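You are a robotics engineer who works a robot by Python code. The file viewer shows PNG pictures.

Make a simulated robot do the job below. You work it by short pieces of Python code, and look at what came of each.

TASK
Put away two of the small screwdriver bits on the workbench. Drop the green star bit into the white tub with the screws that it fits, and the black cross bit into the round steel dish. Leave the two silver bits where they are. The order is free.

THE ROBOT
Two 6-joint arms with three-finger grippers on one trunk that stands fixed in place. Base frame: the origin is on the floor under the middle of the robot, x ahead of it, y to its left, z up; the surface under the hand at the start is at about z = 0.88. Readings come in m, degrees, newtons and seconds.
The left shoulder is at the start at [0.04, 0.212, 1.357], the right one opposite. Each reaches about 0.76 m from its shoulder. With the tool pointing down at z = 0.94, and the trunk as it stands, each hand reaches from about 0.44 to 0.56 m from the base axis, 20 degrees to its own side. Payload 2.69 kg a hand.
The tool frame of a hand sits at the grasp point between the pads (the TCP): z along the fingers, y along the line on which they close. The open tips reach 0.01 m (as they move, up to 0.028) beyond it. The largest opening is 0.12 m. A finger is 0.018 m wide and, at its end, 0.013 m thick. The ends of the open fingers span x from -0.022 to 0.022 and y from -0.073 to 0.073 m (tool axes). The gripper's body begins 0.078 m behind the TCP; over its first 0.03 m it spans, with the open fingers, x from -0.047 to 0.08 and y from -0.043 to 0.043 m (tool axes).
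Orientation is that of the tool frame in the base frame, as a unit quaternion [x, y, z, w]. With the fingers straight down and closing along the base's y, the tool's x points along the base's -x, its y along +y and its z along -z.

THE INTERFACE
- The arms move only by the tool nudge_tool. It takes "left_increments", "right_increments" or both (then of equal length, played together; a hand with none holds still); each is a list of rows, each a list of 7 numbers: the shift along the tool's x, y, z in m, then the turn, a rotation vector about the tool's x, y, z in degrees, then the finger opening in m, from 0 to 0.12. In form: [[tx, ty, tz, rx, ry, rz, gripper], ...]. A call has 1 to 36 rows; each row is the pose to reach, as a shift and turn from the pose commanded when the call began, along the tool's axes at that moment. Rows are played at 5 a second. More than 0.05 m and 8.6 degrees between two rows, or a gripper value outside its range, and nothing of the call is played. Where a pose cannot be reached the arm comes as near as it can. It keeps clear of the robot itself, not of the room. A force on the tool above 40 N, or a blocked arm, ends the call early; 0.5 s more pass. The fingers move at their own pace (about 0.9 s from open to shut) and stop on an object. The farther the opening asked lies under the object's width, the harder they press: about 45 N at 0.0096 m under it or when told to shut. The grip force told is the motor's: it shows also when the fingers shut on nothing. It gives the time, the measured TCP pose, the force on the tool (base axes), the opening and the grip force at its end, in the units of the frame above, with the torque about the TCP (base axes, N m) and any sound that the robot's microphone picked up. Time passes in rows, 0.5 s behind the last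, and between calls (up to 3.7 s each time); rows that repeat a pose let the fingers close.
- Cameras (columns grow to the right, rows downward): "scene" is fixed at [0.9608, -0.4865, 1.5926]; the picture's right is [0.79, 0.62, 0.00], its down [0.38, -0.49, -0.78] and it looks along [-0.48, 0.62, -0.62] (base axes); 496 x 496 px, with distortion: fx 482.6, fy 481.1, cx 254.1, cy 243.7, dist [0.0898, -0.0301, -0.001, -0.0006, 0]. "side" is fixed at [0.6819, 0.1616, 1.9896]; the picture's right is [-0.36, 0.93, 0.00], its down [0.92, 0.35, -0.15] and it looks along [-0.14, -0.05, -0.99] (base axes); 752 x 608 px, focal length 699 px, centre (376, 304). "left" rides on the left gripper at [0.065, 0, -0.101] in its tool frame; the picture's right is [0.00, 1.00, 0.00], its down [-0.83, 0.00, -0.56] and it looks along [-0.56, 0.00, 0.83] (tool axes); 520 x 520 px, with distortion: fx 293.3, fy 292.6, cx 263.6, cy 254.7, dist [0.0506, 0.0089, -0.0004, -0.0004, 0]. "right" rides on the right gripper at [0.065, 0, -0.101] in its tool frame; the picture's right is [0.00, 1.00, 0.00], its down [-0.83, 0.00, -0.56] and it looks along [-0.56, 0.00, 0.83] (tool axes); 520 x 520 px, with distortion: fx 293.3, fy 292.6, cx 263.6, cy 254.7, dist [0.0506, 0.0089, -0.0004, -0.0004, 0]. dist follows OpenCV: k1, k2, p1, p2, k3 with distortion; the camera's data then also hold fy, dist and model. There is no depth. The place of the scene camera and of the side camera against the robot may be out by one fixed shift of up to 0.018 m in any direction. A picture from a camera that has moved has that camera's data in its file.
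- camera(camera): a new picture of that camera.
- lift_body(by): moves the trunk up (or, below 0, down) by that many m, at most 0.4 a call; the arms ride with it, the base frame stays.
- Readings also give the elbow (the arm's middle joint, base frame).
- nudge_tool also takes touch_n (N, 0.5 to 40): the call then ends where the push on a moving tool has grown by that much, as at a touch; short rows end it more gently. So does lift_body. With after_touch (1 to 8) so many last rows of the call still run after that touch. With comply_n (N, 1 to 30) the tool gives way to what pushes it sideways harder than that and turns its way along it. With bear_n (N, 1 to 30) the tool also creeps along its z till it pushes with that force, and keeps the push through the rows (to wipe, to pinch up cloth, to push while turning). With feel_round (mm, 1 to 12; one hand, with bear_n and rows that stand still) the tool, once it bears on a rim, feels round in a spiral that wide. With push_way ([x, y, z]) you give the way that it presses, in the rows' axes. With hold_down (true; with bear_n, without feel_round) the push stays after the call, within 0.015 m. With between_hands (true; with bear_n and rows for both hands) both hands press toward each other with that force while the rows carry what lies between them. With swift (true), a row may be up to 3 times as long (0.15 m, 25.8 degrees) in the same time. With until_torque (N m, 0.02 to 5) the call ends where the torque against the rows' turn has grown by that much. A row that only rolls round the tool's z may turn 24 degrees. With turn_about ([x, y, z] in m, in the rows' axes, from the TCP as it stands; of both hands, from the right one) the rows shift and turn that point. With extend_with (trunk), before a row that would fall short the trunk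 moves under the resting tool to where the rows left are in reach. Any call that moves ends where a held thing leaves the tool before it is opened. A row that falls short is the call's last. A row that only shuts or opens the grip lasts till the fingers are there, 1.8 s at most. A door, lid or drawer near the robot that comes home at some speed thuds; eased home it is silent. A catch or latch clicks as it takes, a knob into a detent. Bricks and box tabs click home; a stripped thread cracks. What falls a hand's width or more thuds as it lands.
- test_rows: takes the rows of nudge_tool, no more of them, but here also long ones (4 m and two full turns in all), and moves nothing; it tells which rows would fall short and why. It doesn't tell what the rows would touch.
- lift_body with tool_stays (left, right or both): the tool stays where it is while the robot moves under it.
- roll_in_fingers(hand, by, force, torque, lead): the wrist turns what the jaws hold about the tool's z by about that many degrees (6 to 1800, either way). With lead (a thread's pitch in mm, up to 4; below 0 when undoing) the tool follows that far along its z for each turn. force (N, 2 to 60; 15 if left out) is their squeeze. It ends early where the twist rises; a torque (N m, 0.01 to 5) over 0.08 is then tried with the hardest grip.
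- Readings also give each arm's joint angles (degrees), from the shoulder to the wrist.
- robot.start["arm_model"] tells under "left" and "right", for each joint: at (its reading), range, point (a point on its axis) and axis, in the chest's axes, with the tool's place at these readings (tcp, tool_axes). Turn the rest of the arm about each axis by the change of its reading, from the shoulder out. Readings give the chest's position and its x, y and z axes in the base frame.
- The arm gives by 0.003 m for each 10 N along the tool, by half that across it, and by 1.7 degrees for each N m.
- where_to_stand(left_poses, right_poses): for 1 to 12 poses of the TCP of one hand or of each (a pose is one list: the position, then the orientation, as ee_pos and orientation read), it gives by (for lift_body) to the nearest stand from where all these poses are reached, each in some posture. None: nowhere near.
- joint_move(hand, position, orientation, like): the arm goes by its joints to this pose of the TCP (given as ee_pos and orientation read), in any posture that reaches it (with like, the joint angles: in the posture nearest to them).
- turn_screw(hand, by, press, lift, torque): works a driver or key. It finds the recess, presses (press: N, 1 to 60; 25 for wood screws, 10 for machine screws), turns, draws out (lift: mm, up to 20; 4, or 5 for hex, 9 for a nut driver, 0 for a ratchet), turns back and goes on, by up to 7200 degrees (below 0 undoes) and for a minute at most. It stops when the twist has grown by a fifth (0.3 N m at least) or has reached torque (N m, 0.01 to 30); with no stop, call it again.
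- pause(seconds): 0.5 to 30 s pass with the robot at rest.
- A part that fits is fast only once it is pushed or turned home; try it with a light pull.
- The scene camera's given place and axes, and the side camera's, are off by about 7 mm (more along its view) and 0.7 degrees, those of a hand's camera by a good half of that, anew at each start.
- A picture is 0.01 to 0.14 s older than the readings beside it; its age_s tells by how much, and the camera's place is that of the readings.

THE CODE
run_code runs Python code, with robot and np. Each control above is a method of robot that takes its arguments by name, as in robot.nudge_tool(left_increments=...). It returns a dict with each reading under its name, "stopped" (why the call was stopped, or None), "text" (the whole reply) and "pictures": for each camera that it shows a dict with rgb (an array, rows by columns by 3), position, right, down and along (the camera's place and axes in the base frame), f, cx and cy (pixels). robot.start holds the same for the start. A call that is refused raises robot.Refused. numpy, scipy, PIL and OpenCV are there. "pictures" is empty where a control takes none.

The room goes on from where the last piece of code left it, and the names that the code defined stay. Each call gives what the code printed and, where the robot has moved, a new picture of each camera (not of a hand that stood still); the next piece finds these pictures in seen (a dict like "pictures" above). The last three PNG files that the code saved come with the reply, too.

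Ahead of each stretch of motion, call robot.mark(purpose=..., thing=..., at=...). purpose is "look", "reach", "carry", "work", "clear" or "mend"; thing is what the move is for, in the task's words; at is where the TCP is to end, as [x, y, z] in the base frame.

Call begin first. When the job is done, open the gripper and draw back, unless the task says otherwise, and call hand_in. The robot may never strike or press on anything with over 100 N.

Request:
begin()

```text
The code runs in /workdir/runs/start0.
time: 0.0
left_ee_pos: [0.5523, 0.2113, 1.1366]
left_orientation: [0.0, 1.0, 0.0, -0.001]
left_ft_force: [-0.2, -0.4, 0.2]
left_ft_torque: [-0.01, 0.01, 0.02]
left_width: 0.12
left_finger_force: 0.1
left_joint angles: [69.6, 0.0, 0.0, 45.5, 0.0, -115.2, 0.0]
left_elbow: [0.3236, 0.2124, 1.2817]
right_ee_pos: [0.5525, -0.2123, 1.1373]
right_orientation: [0.0, 1.0, 0.0, -0.001]
right_ft_force: [-0.4, -0.7, -0.4]
right_ft_torque: [-0.03, 0.02, 0.0]
right_width: 0.1201
right_finger_force: 0.0
right_joint angles: [69.6, 0.0, 0.0, 45.5, 0.0, -115.2, 0.0]
right_elbow: [0.3256, -0.2111, 1.2789]
trunk travel left (down, up): [-0.483, 0.014]
chest position: [-0.0003, -0.0, 1.3566]
chest axes: [[1.0, 0.0, -0.0003], [0.0, 1.0, 0.0], [0.0003, 0.0, 1.0]]
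at 0 s; pictures: scene, right, left, side
```

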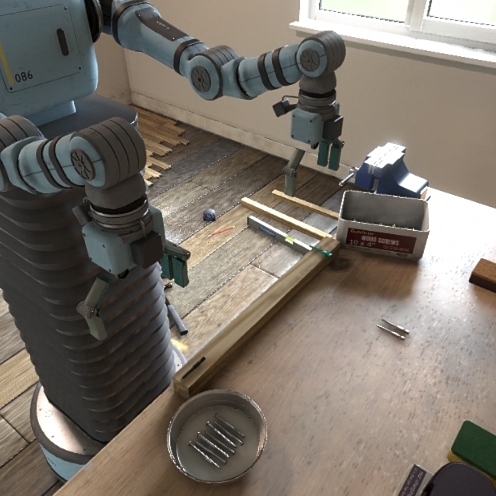

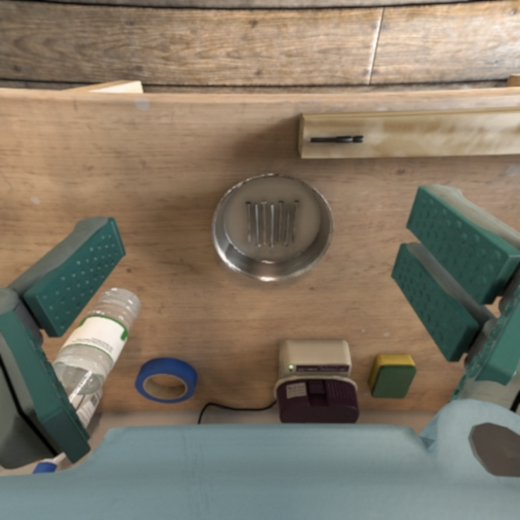

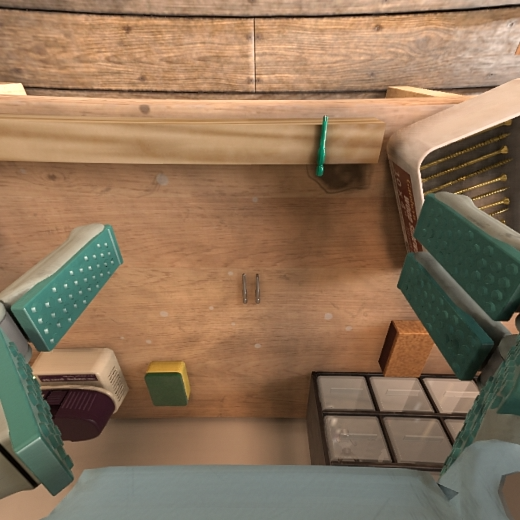

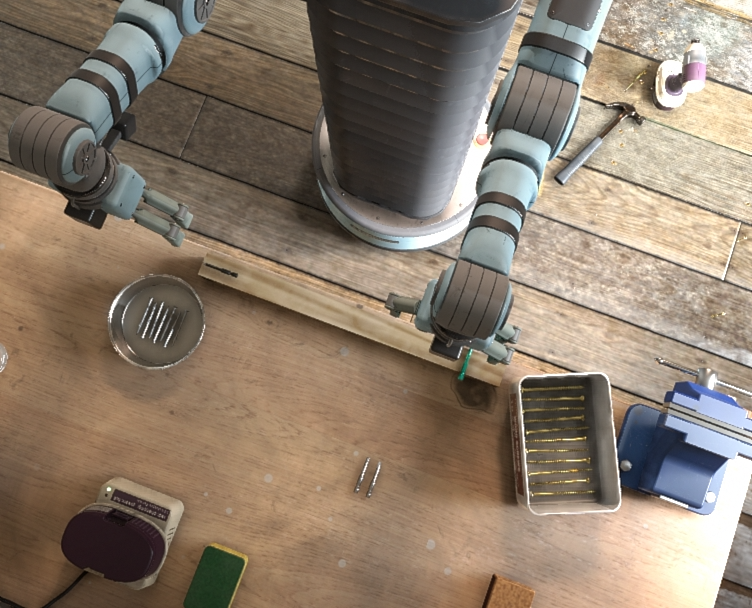

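```python
import cv2
from PIL import Image
P=robot.start['pictures']
for k,v in P.items():
    print(k,{a:b for a,b in v.items() if a!='rgb'})
print(robot.start.keys())
print(robot.start['arm_model'])
def crop(p,box,s,name):
    im=Image.fromarray(p['rgb']).crop(box)
    im=im.resize((im.width*s,im.height*s),Image.BICUBIC); im.save(name)
crop(P['left'],(280,95,400,205),8,'a.png')
crop(P['right'],(280,95,400,185),8,'b.png')
crop(P['side'],(430,320,550,430),8,'c.png')
```

```text
scene {'position': array([ 0.9608, -0.4865,  1.5926]), 'right': array([0.7881, 0.6155, 0.    ]), 'down': array([ 0.3833, -0.4908, -0.7825]), 'along': array([-0.4816,  0.6167, -0.6227]), 'f': 482.6, 'cx': 254.1, 'cy': 243.7, 'fy': 481.1, 'dist': array([ 0.0898, -0.0301, -0.001 , -0.0006,  0.    ]), 'model': 'radial', 'age_s': 0.043}
right {'position': array([ 0.4885, -0.2123,  1.2379]), 'right': array([-5.2e-03,  1.0e+00,  9.0e-04]), 'down': array([0.8319, 0.0038, 0.5549]), 'along': array([ 0.5548,  0.0036, -0.8319]), 'f': 293.3, 'cx': 263.6, 'cy': 254.7, 'fy': 292.6, 'dist': array([ 0.0506,  0.0089, -0.0004, -0.0004,  0.    ]), 'model': 'radial', 'age_s': 0.04}
left {'position': array([0.4887, 0.2119, 1.2378]), 'right': array([0.0051, 1.    , 0.0015]), 'down': array([ 0.8324, -0.0051,  0.5541]), 'along': array([ 0.5541, -0.0015, -0.8324]), 'f': 293.3, 'cx': 263.6, 'cy': 254.7, 'fy': 292.6, 'dist': array([ 0.0506,  0.0089, -0.0004, -0.0004,  0.    ]), 'model': 'radial', 'age_s': 0.02}
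side {'position': array([0.6819, 0.1616, 1.9896]), 'right': array([-0.3562,  0.9344,  0.    ]), 'down': array([ 0.9238,  0.3521, -0.1506]), 'along': array([-0.1407, -0.0536, -0.9886]), 'f': 699.0, 'cx': 376.0, 'cy': 304.0, 'age_s': 0.032}
dict_keys(['stopped', 'text', 'time', 'left_ee_pos', 'left_orientation', 'left_ft_force', 'left_ft_torque', 'left_width', 'left_finger_force', 'left_joint angles', 'left_elbow', 'right_ee_pos', 'right_orientation', 'right_ft_force', 'right_ft_torque', 'right_width', 'right_finger_force', 'right_joint angles', 'right_elbow', 'trunk travel left (down, up)', 'chest position', 'chest axes', 'pictures', 'arm_model'])
{'left': {'at': [69.61, 0.0, 0.0, 45.52, -0.01, -115.17, -0.01], 'range': [[-66.0, 170.0], [-23.0, 147.0], [0.0, 0.0], [2.0, 144.0], [-164.0, 164.0], [-115.0, 115.0], [-172.0, 172.0]], 'point': [[0.0397, 0.1474, 0.0001], [0.0397, 0.212, 0.0001], [0.1221, 0.212, -0.0305], [0.3241, 0.212, -0.076], [0.4051, 0.212, -0.0686], [0.5521, 0.212, 0.0004], [0.5521, 0.212, -0.0546]], 'axis': [[0.0, -1.0, 0.0], [0.3482, 0.0, 0.9374], [0.0, 0.0, 0.0], [0.0, -1.0, 0.0], [-0.9052, 0.0, -0.4249], [0.0, -1.0, -0.0002], [0.0004, -0.0002, 1.0]], 'slides': [False, False, False, False, False, False, False], 'tcp': [0.552, 0.2121, -0.22], 'tool_axes': [[-1.0, 0.0002, 0.0004], [0.0002, 1.0, 0.0002], [-0.0004, 0.0002, -1.0]]}, 'right': {'at': [69.6, 0.0, 0.0, 45.53, 0.0, -115.17, 0.01], 'range': [[-66.0, 170.0], [-23.0, 147.0], [0.0, 0.0], [2.0, 144.0], [-164.0, 164.0], [-115.0, 115.0], [-172.0, 172.0]], 'point': [[0.0397, -0.1474, 0.0001], [0.0397, -0.2121, 0.0001], [0.1221, -0.2121, -0.0305], [0.3241, -0.2121, -0.076], [0.4051, -0.2121, -0.0686], [0.5521, -0.2121, 0.0004], [0.5521, -0.2121, -0.0546]], 'axis': [[0.0, -1.0, 0.0], [-0.3483, 0.0, -0.9374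], [0.0, 0.0, 0.0], [0.0, -1.0, 0.0], [0.9053, 0.0, 0.4249], [0.0, -1.0, 0.0], [-0.0004, 0.0, -1.0]], 'slides': [False, False, False, False, False, False, False], 'tcp': [0.552, -0.2121, -0.22], 'tool_axes': [[-1.0, 0.0002, 0.0004], [0.0002, 1.0, 0.0], [-0.0004, 0.0, -1.0]]}}
at 0 s; pictures: a.png, b.png, c.png
```

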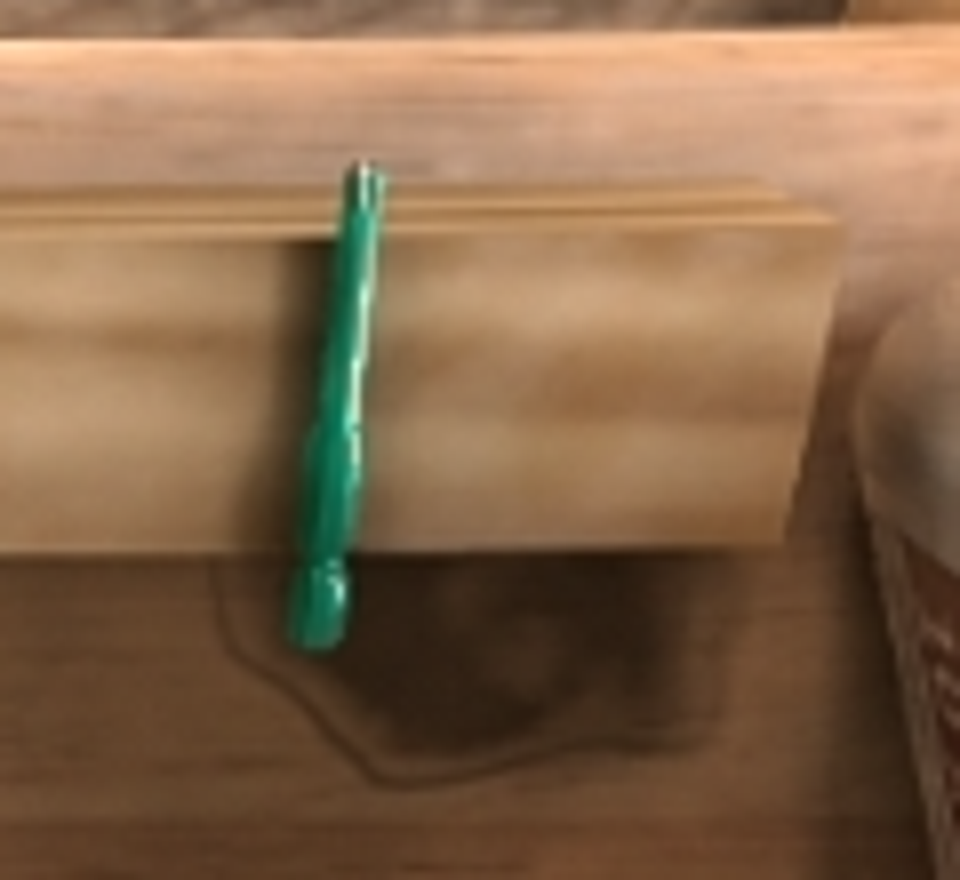

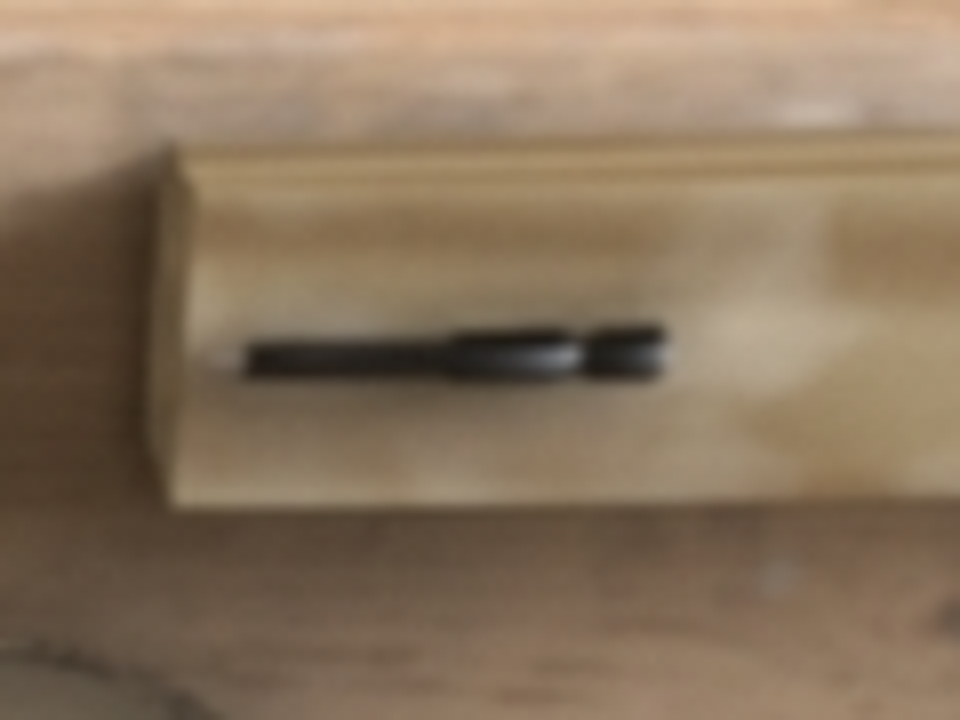

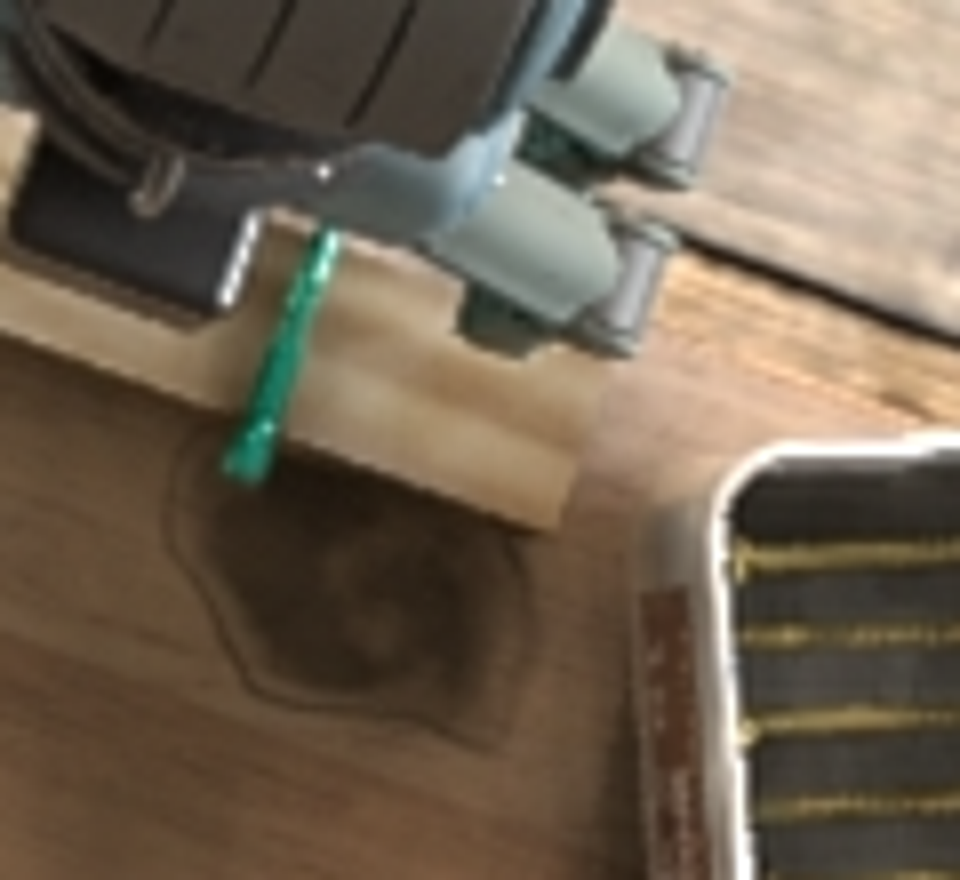

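```python
crop(P['scene'],(280,170,440,290),6,'a.png')
crop(P['scene'],(150,330,290,490),6,'b.png')
crop(P['side'],(95,235,275,385),6,'c.png')
```

```text
at 0 s; pictures: a.png, b.png, c.png
```

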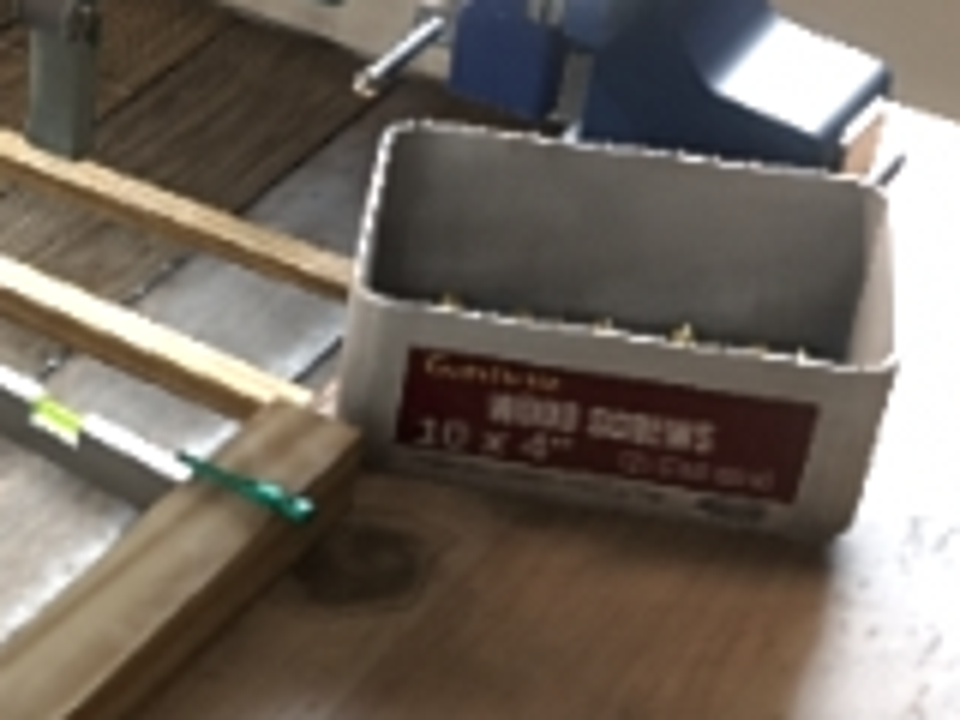

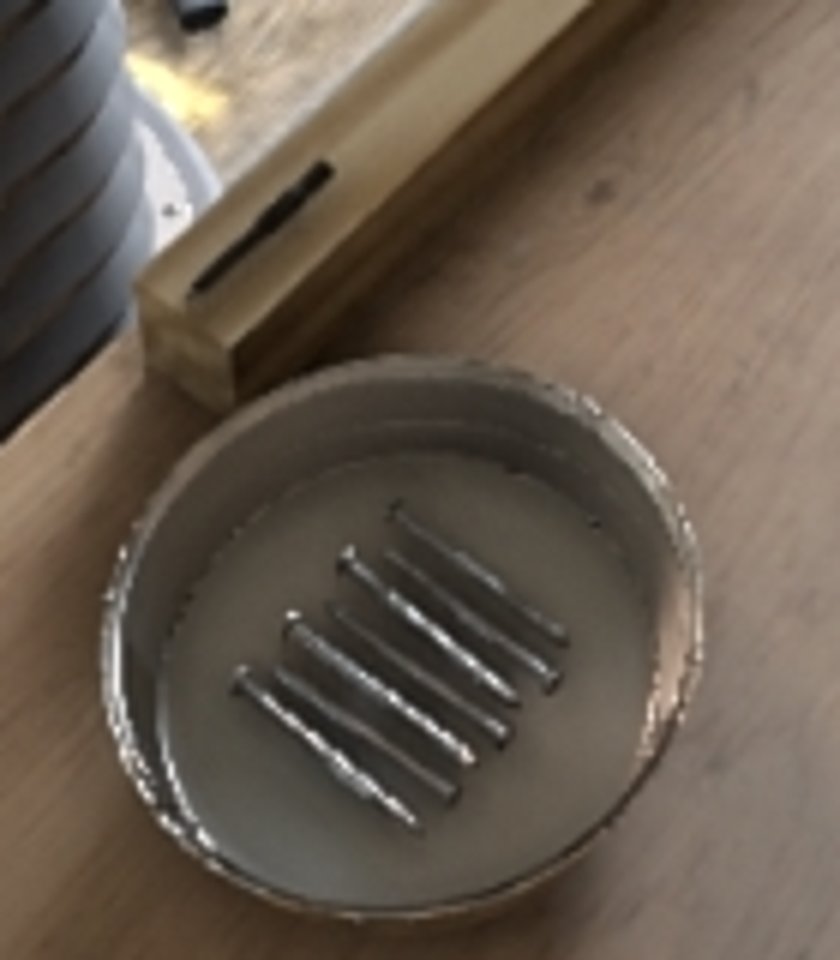

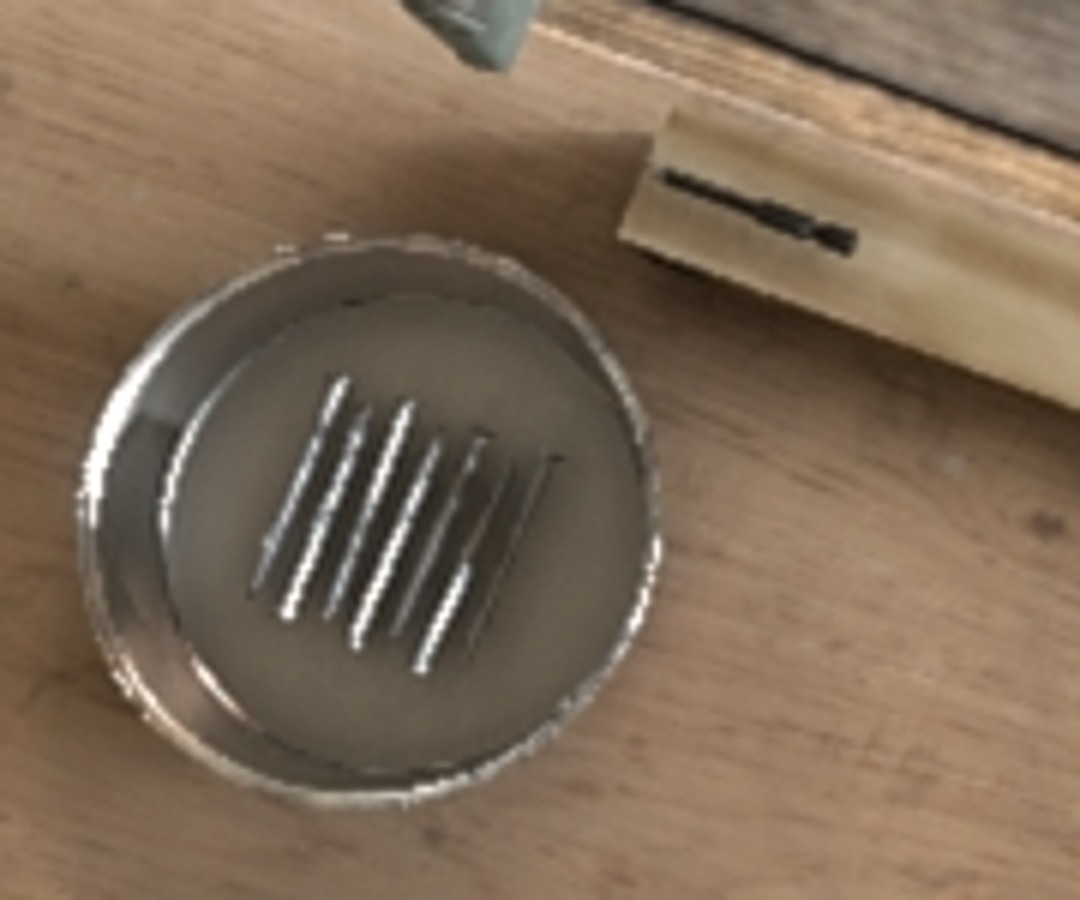

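```python
from scipy.spatial.transform import Rotation as Rot
def ray(p,uv):
    K=np.array([[p['f'],0,p['cx']],[0,p.get('fy',p['f']),p['cy']],[0,0,1.]])
    d=np.array(p.get('dist',np.zeros(5)),float)
    x,y=cv2.undistortPoints(np.array([[uv]],float),K,d)[0,0]
    v=x*p['right']+y*p['down']+p['along']
    return np.array(p['position']),v/np.linalg.norm(v)
def proj(p,X):
    K=np.array([[p['f'],0,p['cx']],[0,p.get('fy',p['f']),p['cy']],[0,0,1.]])
    d=np.array(p.get('dist',np.zeros(5)),float)
    R=np.array([p['right'],p['down'],p['along']])
    Xc=(np.atleast_2d(X)-p['position'])@R.T
    return cv2.projectPoints(Xc,np.zeros(3),np.zeros(3),K,d)[0][:,0]
def tri(obs):
    A=np.zeros((3,3));b=np.zeros(3);L=[]
    for p,uv in obs:
        o,v=ray(p,uv);M=np.eye(3)-np.outer(v,v);A+=M;b+=M@o;L.append((o,M))
    X=np.linalg.solve(A,b)
    return X.round(4),[round(float(np.linalg.norm(M@(X-o))),4) for o,M in L]
def onz(p,uv,z):
    o,v=ray(p,uv);return (o+v*(z-o[2])/v[2]).round(4)
def c(x0,y0,s,X,Y): return (x0+(X+.5)/s-.5,y0+(Y+.5)/s-.5)
pts={
'g_tip':{'left':c(280,95,8,367,163),'scene':c(280,170,6,178,456)},
'g_butt':{'left':c(280,95,8,316,648),'scene':c(280,170,6,310,514),'side':c(430,320,8,243,480)},
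'b_tip':{'right':c(280,95,8,225,360),'scene':c(150,330,6,188,298),'side':c(95,235,6,655,173)},
'b_butt':{'right':c(280,95,8,667,352),'scene':c(150,330,6,330,167),'side':c(95,235,6,857,243)},
'bat_r_far':{'right':c(280,95,8,172,508),'scene':c(150,330,6,233,348),'side':c(95,235,6,619,235)},
'bat_r_near':{'right':c(280,95,8,197,192),'scene':c(150,330,6,136,284),'side':c(95,235,6,671,110)},
'bat_l_far':{'left':c(280,95,8,782,541),'scene':c(280,170,6,360,432),'side':c(430,320,8,556,529)},
'bat_l_near':{'left':c(280,95,8,838,224),'scene':c(280,170,6,278,398),'side':c(430,320,8,612,368)},
}
for k,o in pts.items():
    print(k,tri([(P[a],uv) for a,uv in o.items()]))
    for a,uv in o.items(): print('    ',a,onz(P[a],uv,0.92))
crop(P['side'],(490,350,650,530),5,'a.png')
crop(P['left'],(370,60,520,280),4,'b.png')
crop(P['right'],(195,155,350,300),6,'c.png')
```

```text
g_tip (array([0.5345, 0.2722, 0.9038]), [0.0052, 0.0052])
     left [0.5362 0.2726 0.92  ]
     scene [0.5415 0.2498 0.92  ]
g_butt (array([0.5937, 0.2678, 0.9106]), [0.0082, 0.0055, 0.0029])
     left [0.596  0.2728 0.92  ]
     scene [0.5973 0.2508 0.92  ]
     side [0.5929 0.2645 0.92  ]
b_tip (array([ 0.562 , -0.1704,  0.9116]), [0.0055, 0.0027, 0.0038])
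     right [ 0.5582 -0.1665  0.92  ]
     scene [ 0.5668 -0.1772  0.92  ]
     side [ 0.5656 -0.1706  0.92  ]
b_butt (array([ 0.5613, -0.1134,  0.9123]), [0.0058, 0.003, 0.0034])
     right [ 0.5575 -0.1104  0.92  ]
     scene [ 0.5674 -0.1209  0.92  ]
     side [ 0.564  -0.1143  0.92  ]
bat_r_far (array([ 0.5813, -0.1741,  0.9087]), [0.0041, 0.0017, 0.0028])
     right [ 0.5767 -0.1718  0.92  ]
     scene [ 0.5877 -0.1811  0.92  ]
     side [ 0.584  -0.1729  0.92  ]
bat_r_near (array([ 0.5438, -0.1745,  0.9064]), [0.0054, 0.0018, 0.0043])
     right [ 0.5388 -0.1717  0.92  ]
     scene [ 0.5522 -0.1826  0.92  ]
     side [ 0.5486 -0.1732  0.92  ]
bat_l_far (array([0.5806, 0.3284, 0.907 ]), [0.01, 0.0068, 0.0035])
     left [0.5824 0.333  0.92  ]
     scene [0.5872 0.3037 0.92  ]
     side [0.5804 0.3232 0.92  ]
bat_l_near (array([0.5442, 0.329 , 0.9035]), [0.0082, 0.0058, 0.0037])
     left [0.544  0.3313 0.92  ]
     scene [0.5521 0.3029 0.92  ]
     side [0.5478 0.3231 0.92  ]
at 0 s; pictures: a.png, b.png, c.png
```

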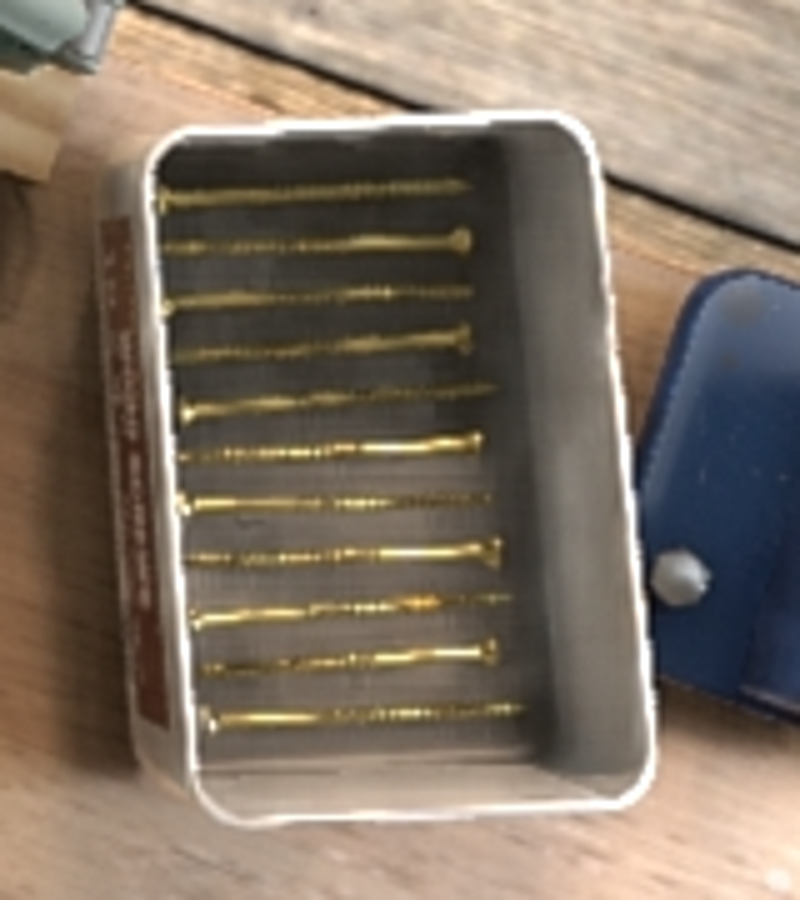

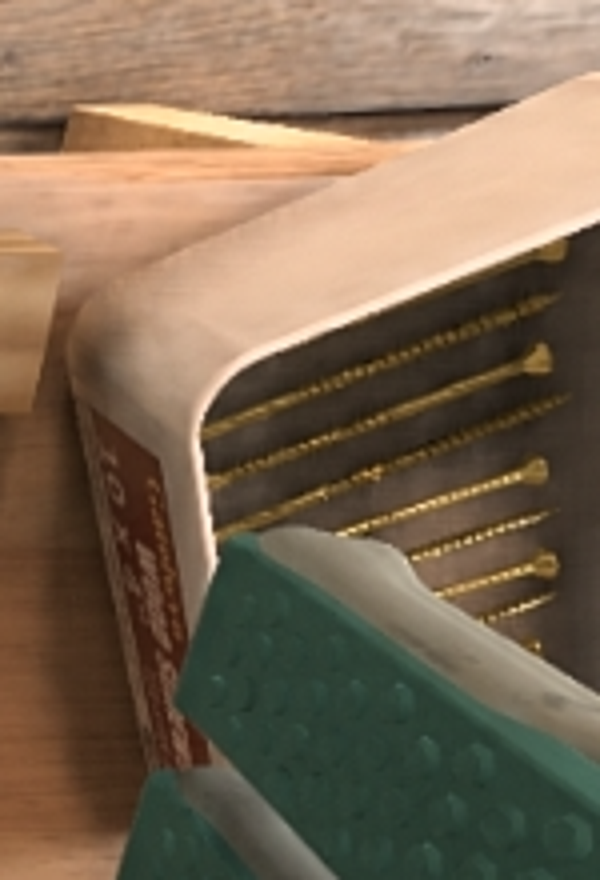

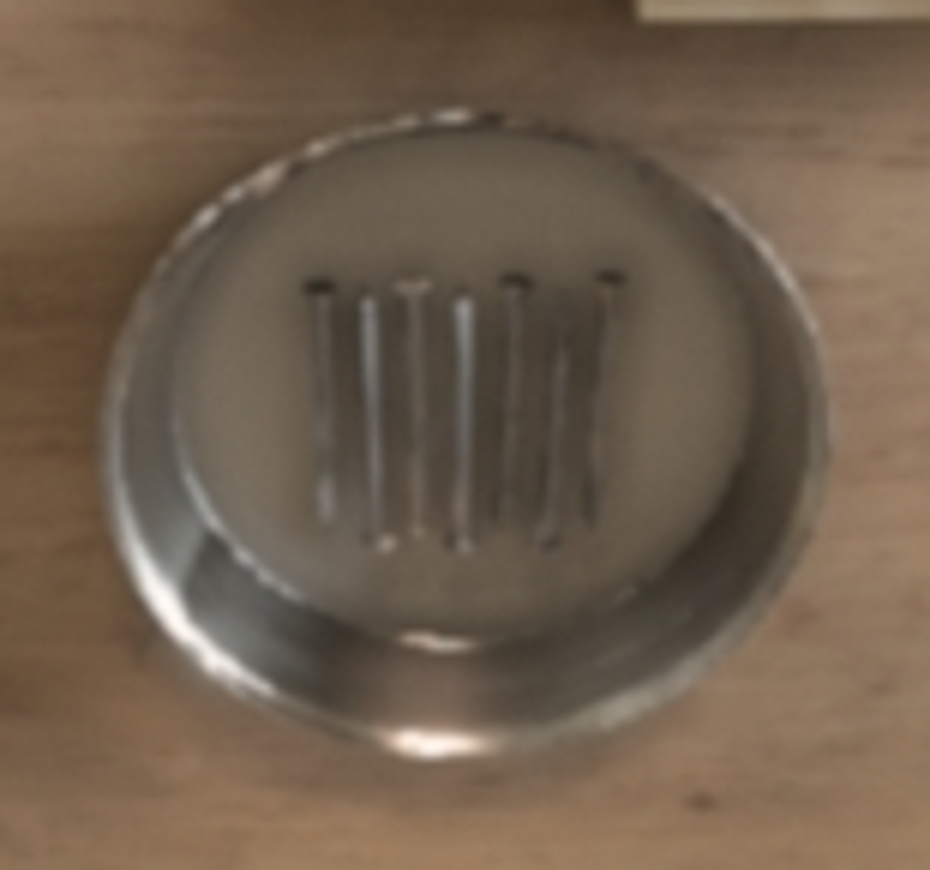

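```python
def multi(items,name):
    ims=[]
    for p,box,s in items:
        im=Image.fromarray(p['rgb']).crop(box); ims.append(im.resize((im.width*s,im.height*s),Image.BICUBIC))
    W=sum(i.width for i in ims);H=max(i.height for i in ims)
    o=Image.new('RGB',(W,H));x=0
    for i in ims:o.paste(i,(x,0));x+=i.width
    o.save(name)
crop(P['left'],(130,255,350,415),5,'a.png')
crop(P['side'],(170,440,470,608),4,'b.png')
crop(P['scene'],(350,240,496,496),4,'c.png')
```

```text
at 0 s; pictures: a.png, b.png, c.png
```

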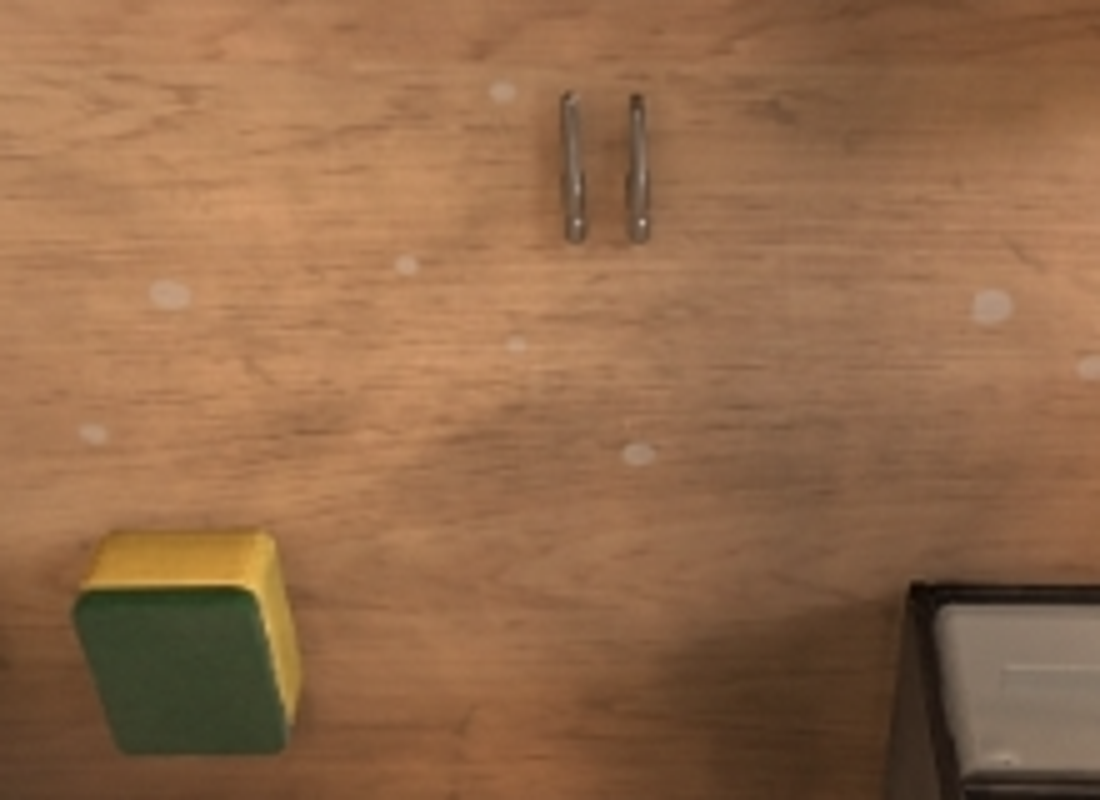

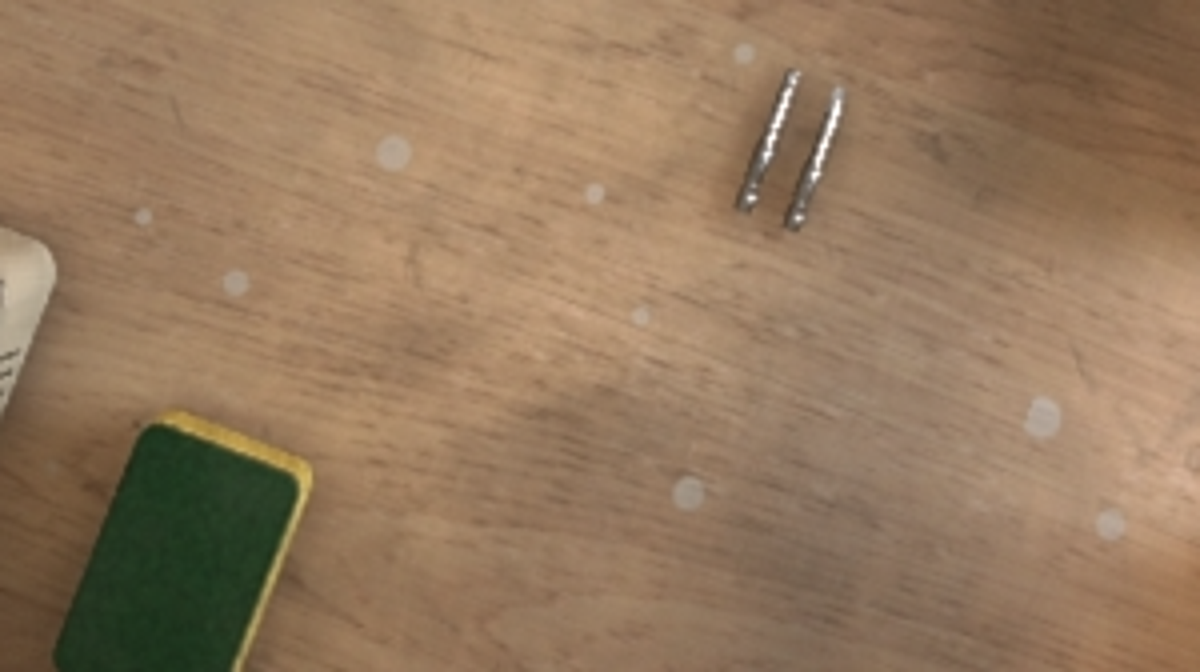

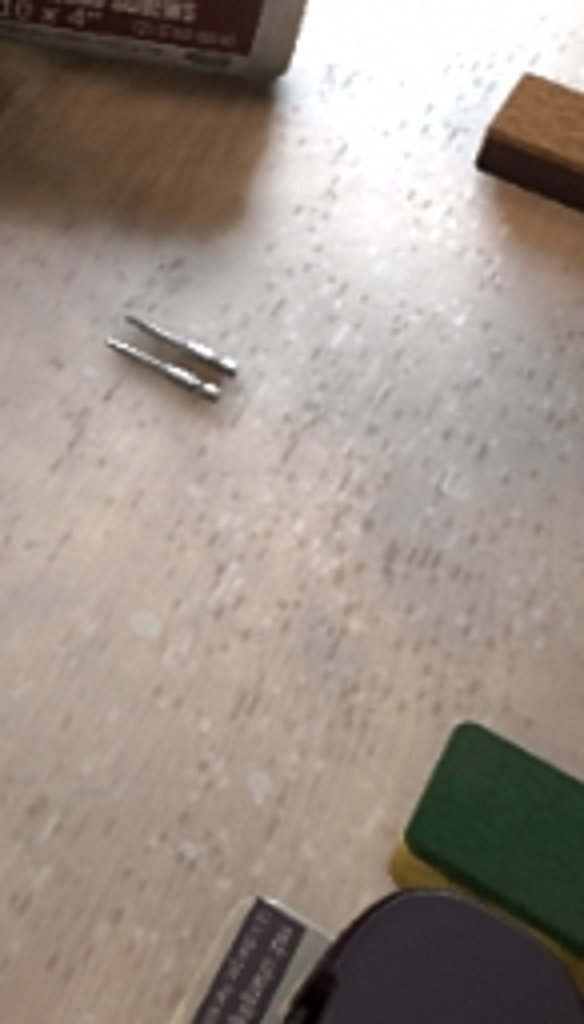

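```python
from scipy.optimize import least_squares
L=lambda X,Y:c(130,255,5,X,Y); S=lambda X,Y:c(170,440,4,X,Y); C=lambda X,Y:c(350,240,4,X,Y)
pts.update({
't1':{'left':L(502,91),'side':S(743,53)},
't2':{'left':L(406,265),'side':S(594,193),'scene':C(196,490)},
't3':{'left':L(169,294),'side':S(393,153),'scene':C(145,624)},
't4':{'left':L(93,434),'side':S(235,283),'scene':C(259,783)},
't5':{'left':L(638,454),'side':S(688,493),'scene':C(456,487)},
't6':{'left':L(992,307),'side':S(1042,417),'scene':C(386,270)},
't7':{'left':L(517,345),'side':S(640,316)},
's1a':{'left':L(569,92),'side':S(794,70),'scene':C(107,341)},
's1b':{'left':L(576,241),'side':S(744,209),'scene':C(219,394)},
's2a':{'left':L(637,93),'side':S(840,86),'scene':C(126,319)},
's2b':{'left':L(639,241),'side':S(793,229),'scene':C(236,372)},
'n1':{'right':c(195,155,6,319,288),'scene':c(150,330,6,241,680),'side':c(95,235,6,341,380)},
'n3':{'right':c(195,155,6,413,287),'scene':c(150,330,6,291,625),'side':c(95,235,6,407,404)},
'n5':{'right':c(195,155,6,515,282),'scene':c(150,330,6,345,560),'side':c(95,235,6,481,434)},
'n7':{'right':c(195,155,6,610,278),'scene':c(150,330,6,394,510),'side':c(95,235,6,551,457)},
})
def adj(p,d):
    q=dict(p);R=Rot.from_rotvec(d[3:]).as_matrix()
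    q['position']=p['position']+d[:3]
    for k in('right','down','along'):q[k]=R@p[k]
    return q
cams=['left','right','scene','side'];names=list(pts)
X0=np.array([tri([(P[a],uv) for a,uv in pts[k].items()])[0] for k in names])
def res(x):
    D=x[:24].reshape(4,6);X=x[25:].reshape(-1,3);r=[]
    Q={a:adj(P[a],D[i]) for i,a in enumerate(cams)}
    for k,Xk in zip(names,X):
        for a,uv in pts[k].items(): r+=list((proj(Q[a],Xk)[0]-uv)/0.6)
        if k[0]=='t': r.append((Xk[2]-x[24])/0.0003)
    for i,a in enumerate(cams):
        r+=list(D[i,:3]/(0.0025 if i<2 else 0.008))+list(D[i,3:]/np.radians(0.3 if i<2 else 0.5))
    zs=[X[names.index(k)][2] for k in names if k.startswith('bat')]
    r+=list((np.array(zs)-np.mean(zs))/0.0005)
    return np.array(r)
s=least_squares(res,np.r_[np.zeros(24),0.88,X0.ravel()],loss='soft_l1')
D=s.x[:24].reshape(4,6);print(np.c_[D[:,:3]*1000,np.degrees(D[:,3:])].round(2),s.x[24],np.std(s.fun))
for k,X in zip(names,s.x[25:].reshape(-1,3)):print(k,X.round(4))
Q={a:adj(P[a],D[i]) for i,a in enumerate(cams)}
T=lambda X,Y:c(490,350,5,X,Y);U=lambda X,Y:c(280,170,6,X,Y)
for a,b in[((160,140),(362,293)),((582,125),(395,125)),((643,797),(880,183)),((207,812),(888,368))]:
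    print('tub',tri([(Q['side'],T(*a)),(Q['scene'],U(*b))]))
for z in (0.90,0.91,0.92,0.93):
    print(z,[onz(Q['side'],c(95,235,6,*u),z)[:2] for u in[(82,510),(660,530),(380,238),(370,802)]],[onz(Q['right'],c(195,155,6,*u),z)[:2] for u in[(103,450),(832,420),(460,112),(440,756)]])
```

```text
[[-0.78 -0.77 -2.88 -0.53  0.46  0.06]
 [ 1.33  0.59  1.03  0.06 -0.14 -0.04]
 [-2.58  1.66  8.06  0.43  0.22 -0.07]
 [-1.97  0.08  4.5   0.12  0.16 -0.28]] 0.8856077098531501 0.5115997847825864
g_tip [0.5314 0.2672 0.926 ]
g_butt [0.5888 0.267  0.9271]
b_tip [ 0.5591 -0.1667  0.9266]
b_butt [ 0.5586 -0.1109  0.9262]
bat_r_far [ 0.5781 -0.1706  0.9227]
bat_r_near [ 0.5411 -0.1709  0.9224]
bat_l_far [0.5765 0.3265 0.9226]
bat_l_near [0.5399 0.3254 0.9225]
t1 [0.7489 0.1572 0.8856]
t2 [0.8188 0.1221 0.8856]
t3 [0.8318 0.0437 0.8856]
t4 [0.8981 0.0052 0.8856]
t5 [0.9091 0.1957 0.8857]
t6 [0.8357 0.3121 0.8856]
t7 [0.8551 0.1553 0.8856]
s1a [0.7477 0.1777 0.8877]
s1b [0.8039 0.1779 0.8901]
s2a [0.7478 0.1971 0.8876]
s2b [0.8045 0.1977 0.889 ]
n1 [ 0.6373 -0.2298  0.9038]
n3 [ 0.6371 -0.2109  0.9035]
n5 [ 0.6363 -0.1897  0.9038]
n7 [ 0.636  -0.1704  0.9023]
tub (array([0.5583, 0.3466, 0.9687]), [0.0006, 0.0006])
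tub (array([0.5095, 0.4603, 0.9689]), [0.0007, 0.0007])
tub (array([0.6842, 0.5331, 0.9722]), [0.0015, 0.0015])
tub (array([0.733 , 0.4198, 0.9698]), [0.0, 0.0])
0.9 [array([ 0.6927, -0.2809]), array([ 0.6442, -0.1368]), array([ 0.5982, -0.2365]), array([ 0.7365, -0.1798])] [array([ 0.6775, -0.2783]), array([ 0.6696, -0.1198]), array([ 0.6022, -0.2016]), array([ 0.7633, -0.2035])]
0.91 [array([ 0.6926, -0.2768]), array([ 0.6445, -0.1341]), array([ 0.599 , -0.2329]), array([ 0.736 , -0.1767])] [array([ 0.672 , -0.2763]), array([ 0.6643, -0.1225]), array([ 0.5989, -0.2019]), array([ 0.7552, -0.2037])]
0.92 [array([ 0.6925, -0.2728]), array([ 0.6448, -0.1313]), array([ 0.5997, -0.2292]), array([ 0.7355, -0.1735])] [array([ 0.6664, -0.2743]), array([ 0.659 , -0.1252]), array([ 0.5956, -0.2022]), array([ 0.7471, -0.2039])]
0.93 [array([ 0.6924, -0.2688]), array([ 0.6452, -0.1286]), array([ 0.6005, -0.2256]), array([ 0.7349, -0.1704])] [array([ 0.6609, -0.2724]), array([ 0.6537, -0.128 ]), array([ 0.5923, -0.2025]), array([ 0.739 , -0.2042])]
at 0 s; pictures: none, as the robot has not moved
```

```python
R0=Rot.from_quat([0,1,0,0])
def ori(yaw=0,lean=0,az=0):
    ax=np.array([np.sin(np.radians(az)),-np.cos(np.radians(az)),0])
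    return Rot.from_rotvec(ax*np.radians(lean))*Rot.from_euler('z',yaw,degrees=True)*R0
print(ori(0,25,0).as_matrix().round(2), ori(-90).as_matrix().round(2))
def pose(p,R):return list(map(float,p))+list(map(float,R.as_quat()))
lp=[pose([0.568,0.267,1.0],ori()),pose([0.568,0.267,0.95],ori()),pose([0.605,0.433,1.04],ori(20,25,21)),pose([0.605,0.433,0.95],ori(20,25,21))]
for yaw in(-90,90):
    rp=[pose([0.559,-0.127,1.0],ori(yaw)),pose([0.559,-0.127,0.95],ori(yaw)),pose([0.655,-0.2,1.0],ori(yaw,26,0)),pose([0.655,-0.2,0.945],ori(yaw,26,0))]
    print(robot.where_to_stand(left_poses=lp,right_poses=rp))
AM=robot.start['arm_model']
def fk(hand,q):
    m=AM[hand];R=np.eye(3);t=np.zeros(3)
    for i in range(7):
        a=np.array(m['axis'][i]);
        if not a.any():continue
        Ri=Rot.from_rotvec(a/np.linalg.norm(a)*np.radians(q[i]-m['at'][i])).as_matrix();p=np.array(m['point'][i])
        t=t+R@(p-Ri@p);R=R@Ri
    return R@np.array(m['tcp'])+t,R@np.array(m['tool_axes']).T
def ik(hand,p,R,cz,q0=None):
    m=AM[hand];idx=[0,1,3,4,5,6]
    lo=np.array([m['range'][i][0] for i in idx]);hi=np.array([m['range'][i][1] for i in idx])
    def f(x):
        q=np.zeros(7);q[idx]=x;pp,RR=fk(hand,q)
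        return np.r_[(pp+[0,0,cz]-p)*1000,np.degrees(Rot.from_matrix(RR@R.as_matrix().T).as_rotvec())*4]
    s=least_squares(f,np.array([75,0,35,0,-100,0.]) if q0 is None else q0,bounds=(lo,hi))
    return s.x.round(1),round(float(np.linalg.norm(s.fun)),2)
for by in(-0.12,-0.15,-0.18):
    print(by)
    for h,ps in(('left',lp),('right',rp)):
        for p in ps:print('  ',h,p[:3],ik(h,np.array(p[:3]),Rot.from_quat(p[3:]),1.3566+by))
crop(P['scene'],(60,190,210,350),6,'a.png')
crop(P['scene'],(260,80,360,210),6,'b.png')
```

```text
[[-0.91  0.    0.42]
 [ 0.    1.    0.  ]
 [-0.42  0.   -0.91]] [[-0.  1.  0.]
 [ 1.  0.  0.]
 [ 0.  0. -1.]]
{'stopped': None, 'text': 'by: None', 'by': None, 'pictures': {}}
{'stopped': None, 'text': 'by: None', 'by': None, 'pictures': {}}
-0.12
   left [0.568, 0.267, 1.0] (array([  76.9,    6.1,   25.1,    1.4, -102.1,   -5.6]), 0.0)
   left [0.568, 0.267, 0.95] (array([ 77.4,   5.9,  12. ,   1.3, -89.5,  -5.8]), 0.3)
   left [0.605, 0.433, 1.04] (array([ 68.9,  22.8,  44.4,   7.5, -89.6,   2. ]), 0.0)
   left [0.605, 0.433, 0.95] (array([ 61.3,  22.1,  38.2,   9.1, -76.1,   2.5]), 0.0)
   right [0.559, -0.127, 1.0] (array([  73.4,   -9.6,   32.5,   -2.8, -106.1,  -81.6]), 0.0)
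   right [0.559, -0.127, 0.95] (array([ 70.4,  -9.4,  27. ,  -3.2, -97.6, -81.5]), 0.0)
   right [0.655, -0.2, 1.0] (array([ 68.2,  -1.4,  39. ,  -1. , -81.3, -88.9]), 0.0)
   right [0.655, -0.2, 0.945] (array([ 65.6,  -1.4,  31.6,  -1.1, -71.2, -88.8]), 0.0)
-0.15
   left [0.568, 0.267, 1.0] (array([  80.1,    6.1,   25.3,    1.1, -105.4,   -5.7]), 0.0)
   left [0.568, 0.267, 0.95] (array([ 75.6,   6. ,  23.1,   1.5, -98.8,  -5.6]), 0.0)
   left [0.605, 0.433, 1.04] (array([ 72.9,  22.7,  43.6,   6.3, -92.6,   1.3]), 0.0)
   left [0.605, 0.433, 0.95] (array([ 63. ,  22.5,  41.9,   8.9, -81.5,   2.6]), 0.0)
   right [0.559, -0.127, 1.0] (array([  76.7,   -9.6,   32.6,   -2.3, -109.4,  -81.4]), 0.0)
   right [0.559, -0.127, 0.95] (array([  71.8,   -9.6,   31.2,   -3.1, -103.2,  -81.6]), 0.0)
   right [0.655, -0.2, 1.0] (array([ 71. ,  -1.4,  40.3,  -1. , -85.2, -88.9]), 0.0)
   right [0.655, -0.2, 0.945] (array([ 66.5,  -1.4,  36.6,  -1.1, -77.2, -88.9]), 0.0)
-0.18
   left [0.568, 0.267, 1.0] (array([  84.9,    6. ,   21.8,    0.6, -106.7,   -5.8]), 0.0)
   left [0.568, 0.267, 0.95] (array([  77.8,    6.1,   25.5,    1.3, -103.4,   -5.6]), 0.0)
   left [0.605, 0.433, 1.04] (array([ 77.6,  22.5,  41.3,   4.7, -94.7,   0.5]), 0.0)
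   left [0.605, 0.433, 0.95] (array([ 65.6,  22.8,  43.9,   8.3, -85.9,   2.4]), 0.0)
   right [0.559, -0.127, 1.0] (array([  80.9,   -9.6,   30.5,   -1.6, -111.5,  -81.2]), 0.0)
   right [0.559, -0.127, 0.95] (array([  74.4,   -9.6,   32.7,   -2.7, -107.3,  -81.5]), 0.0)
   right [0.655, -0.2, 1.0] (array([ 74.4,  -1.4,  39.9,  -0.9, -88.4, -88.9]), 0.0)
   right [0.655, -0.2, 0.945] (array([ 68.6,  -1.4,  39.3,  -1. , -82. , -88.9]), 0.0)
at 0 s; pictures: scene, side, a.png, b.png
```

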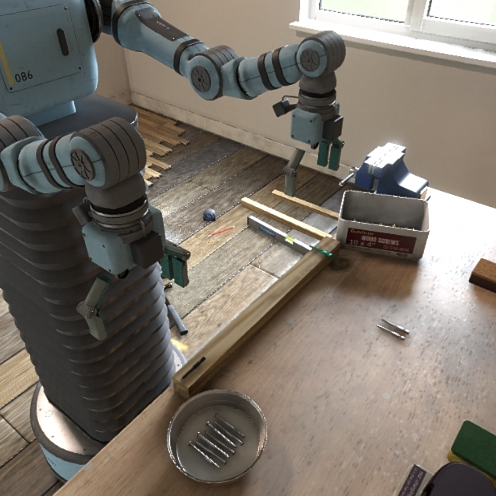

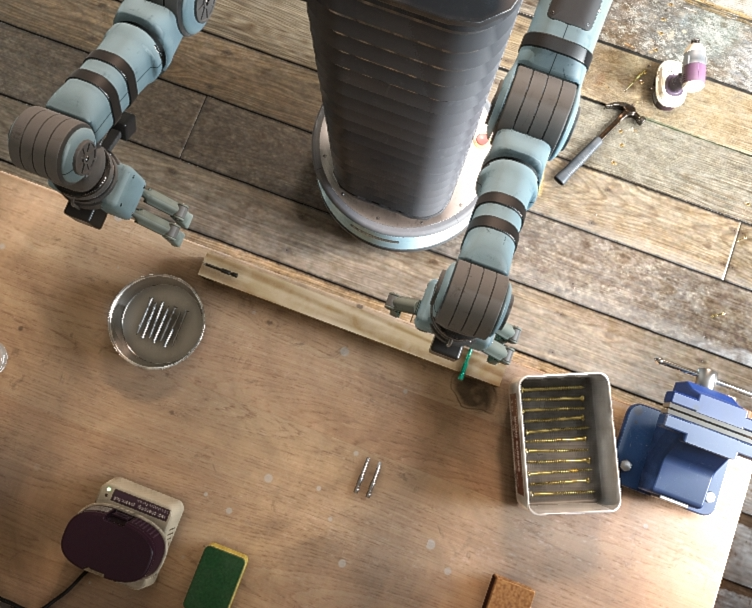

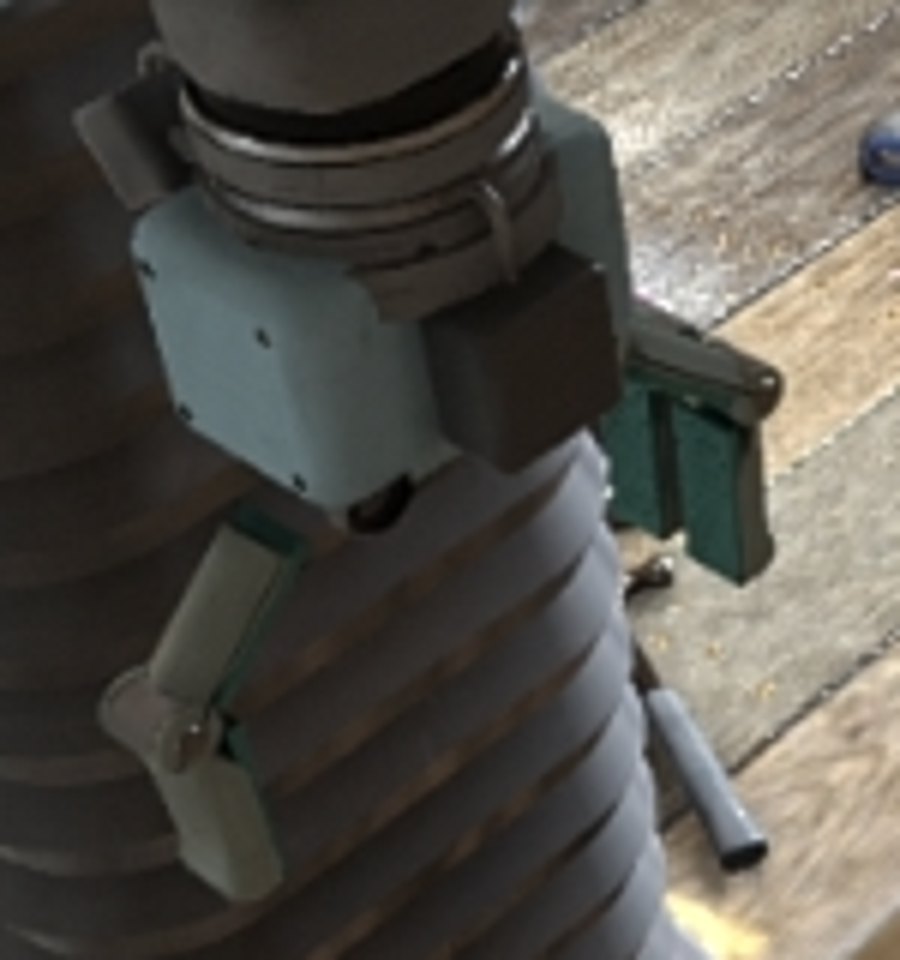

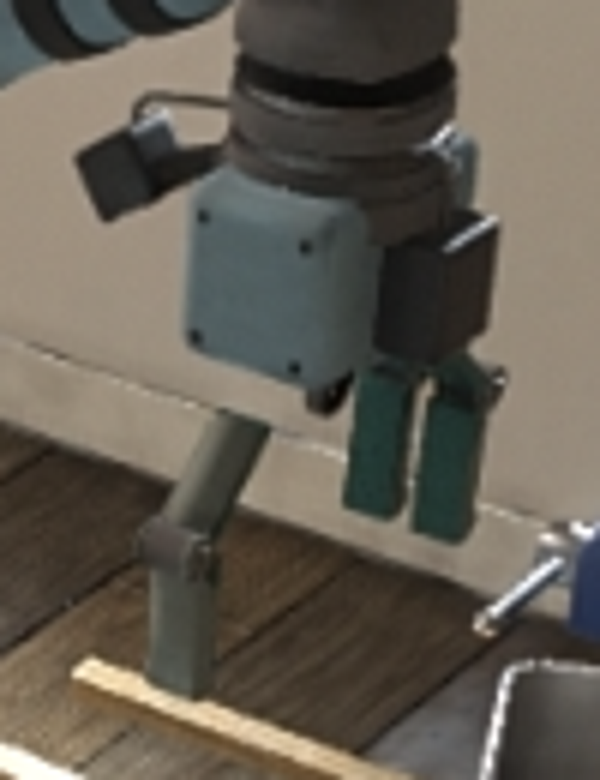

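```python
for p in lp: print('L',p[:3],robot.where_to_stand(left_poses=[p])['text'])
for p in rp: print('R',p[:3],robot.where_to_stand(right_poses=[p])['text'])
for x in(0.55,0.555,0.56,0.564):
    print(x,robot.where_to_stand(left_poses=[pose([x,0.267,0.95],ori())])['text'])
for l in(1,2,3,4):
    print(l,robot.where_to_stand(left_poses=[pose([0.568,0.267,0.95],ori(0,l))])['text'])
print(robot.test_rows(left_increments=[[-0.0157,0.056,0.04,0,0,0,0.03]])['text'])
```

```text
L [0.568, 0.267, 1.0] by: None
L [0.568, 0.267, 0.95] by: None
L [0.605, 0.433, 1.04] by: None
L [0.605, 0.433, 0.95] by: None
R [0.559, -0.127, 1.0] by: None
R [0.559, -0.127, 0.95] by: None
R [0.655, -0.2, 1.0] by: None
R [0.655, -0.2, 0.945] by: None
0.55 by: None
0.555 by: None
0.56 by: None
0.564 by: None
1 by: None
2 by: None
3 by: None
4 by: None
every row is in reach
at 0 s; pictures: scene, side
```

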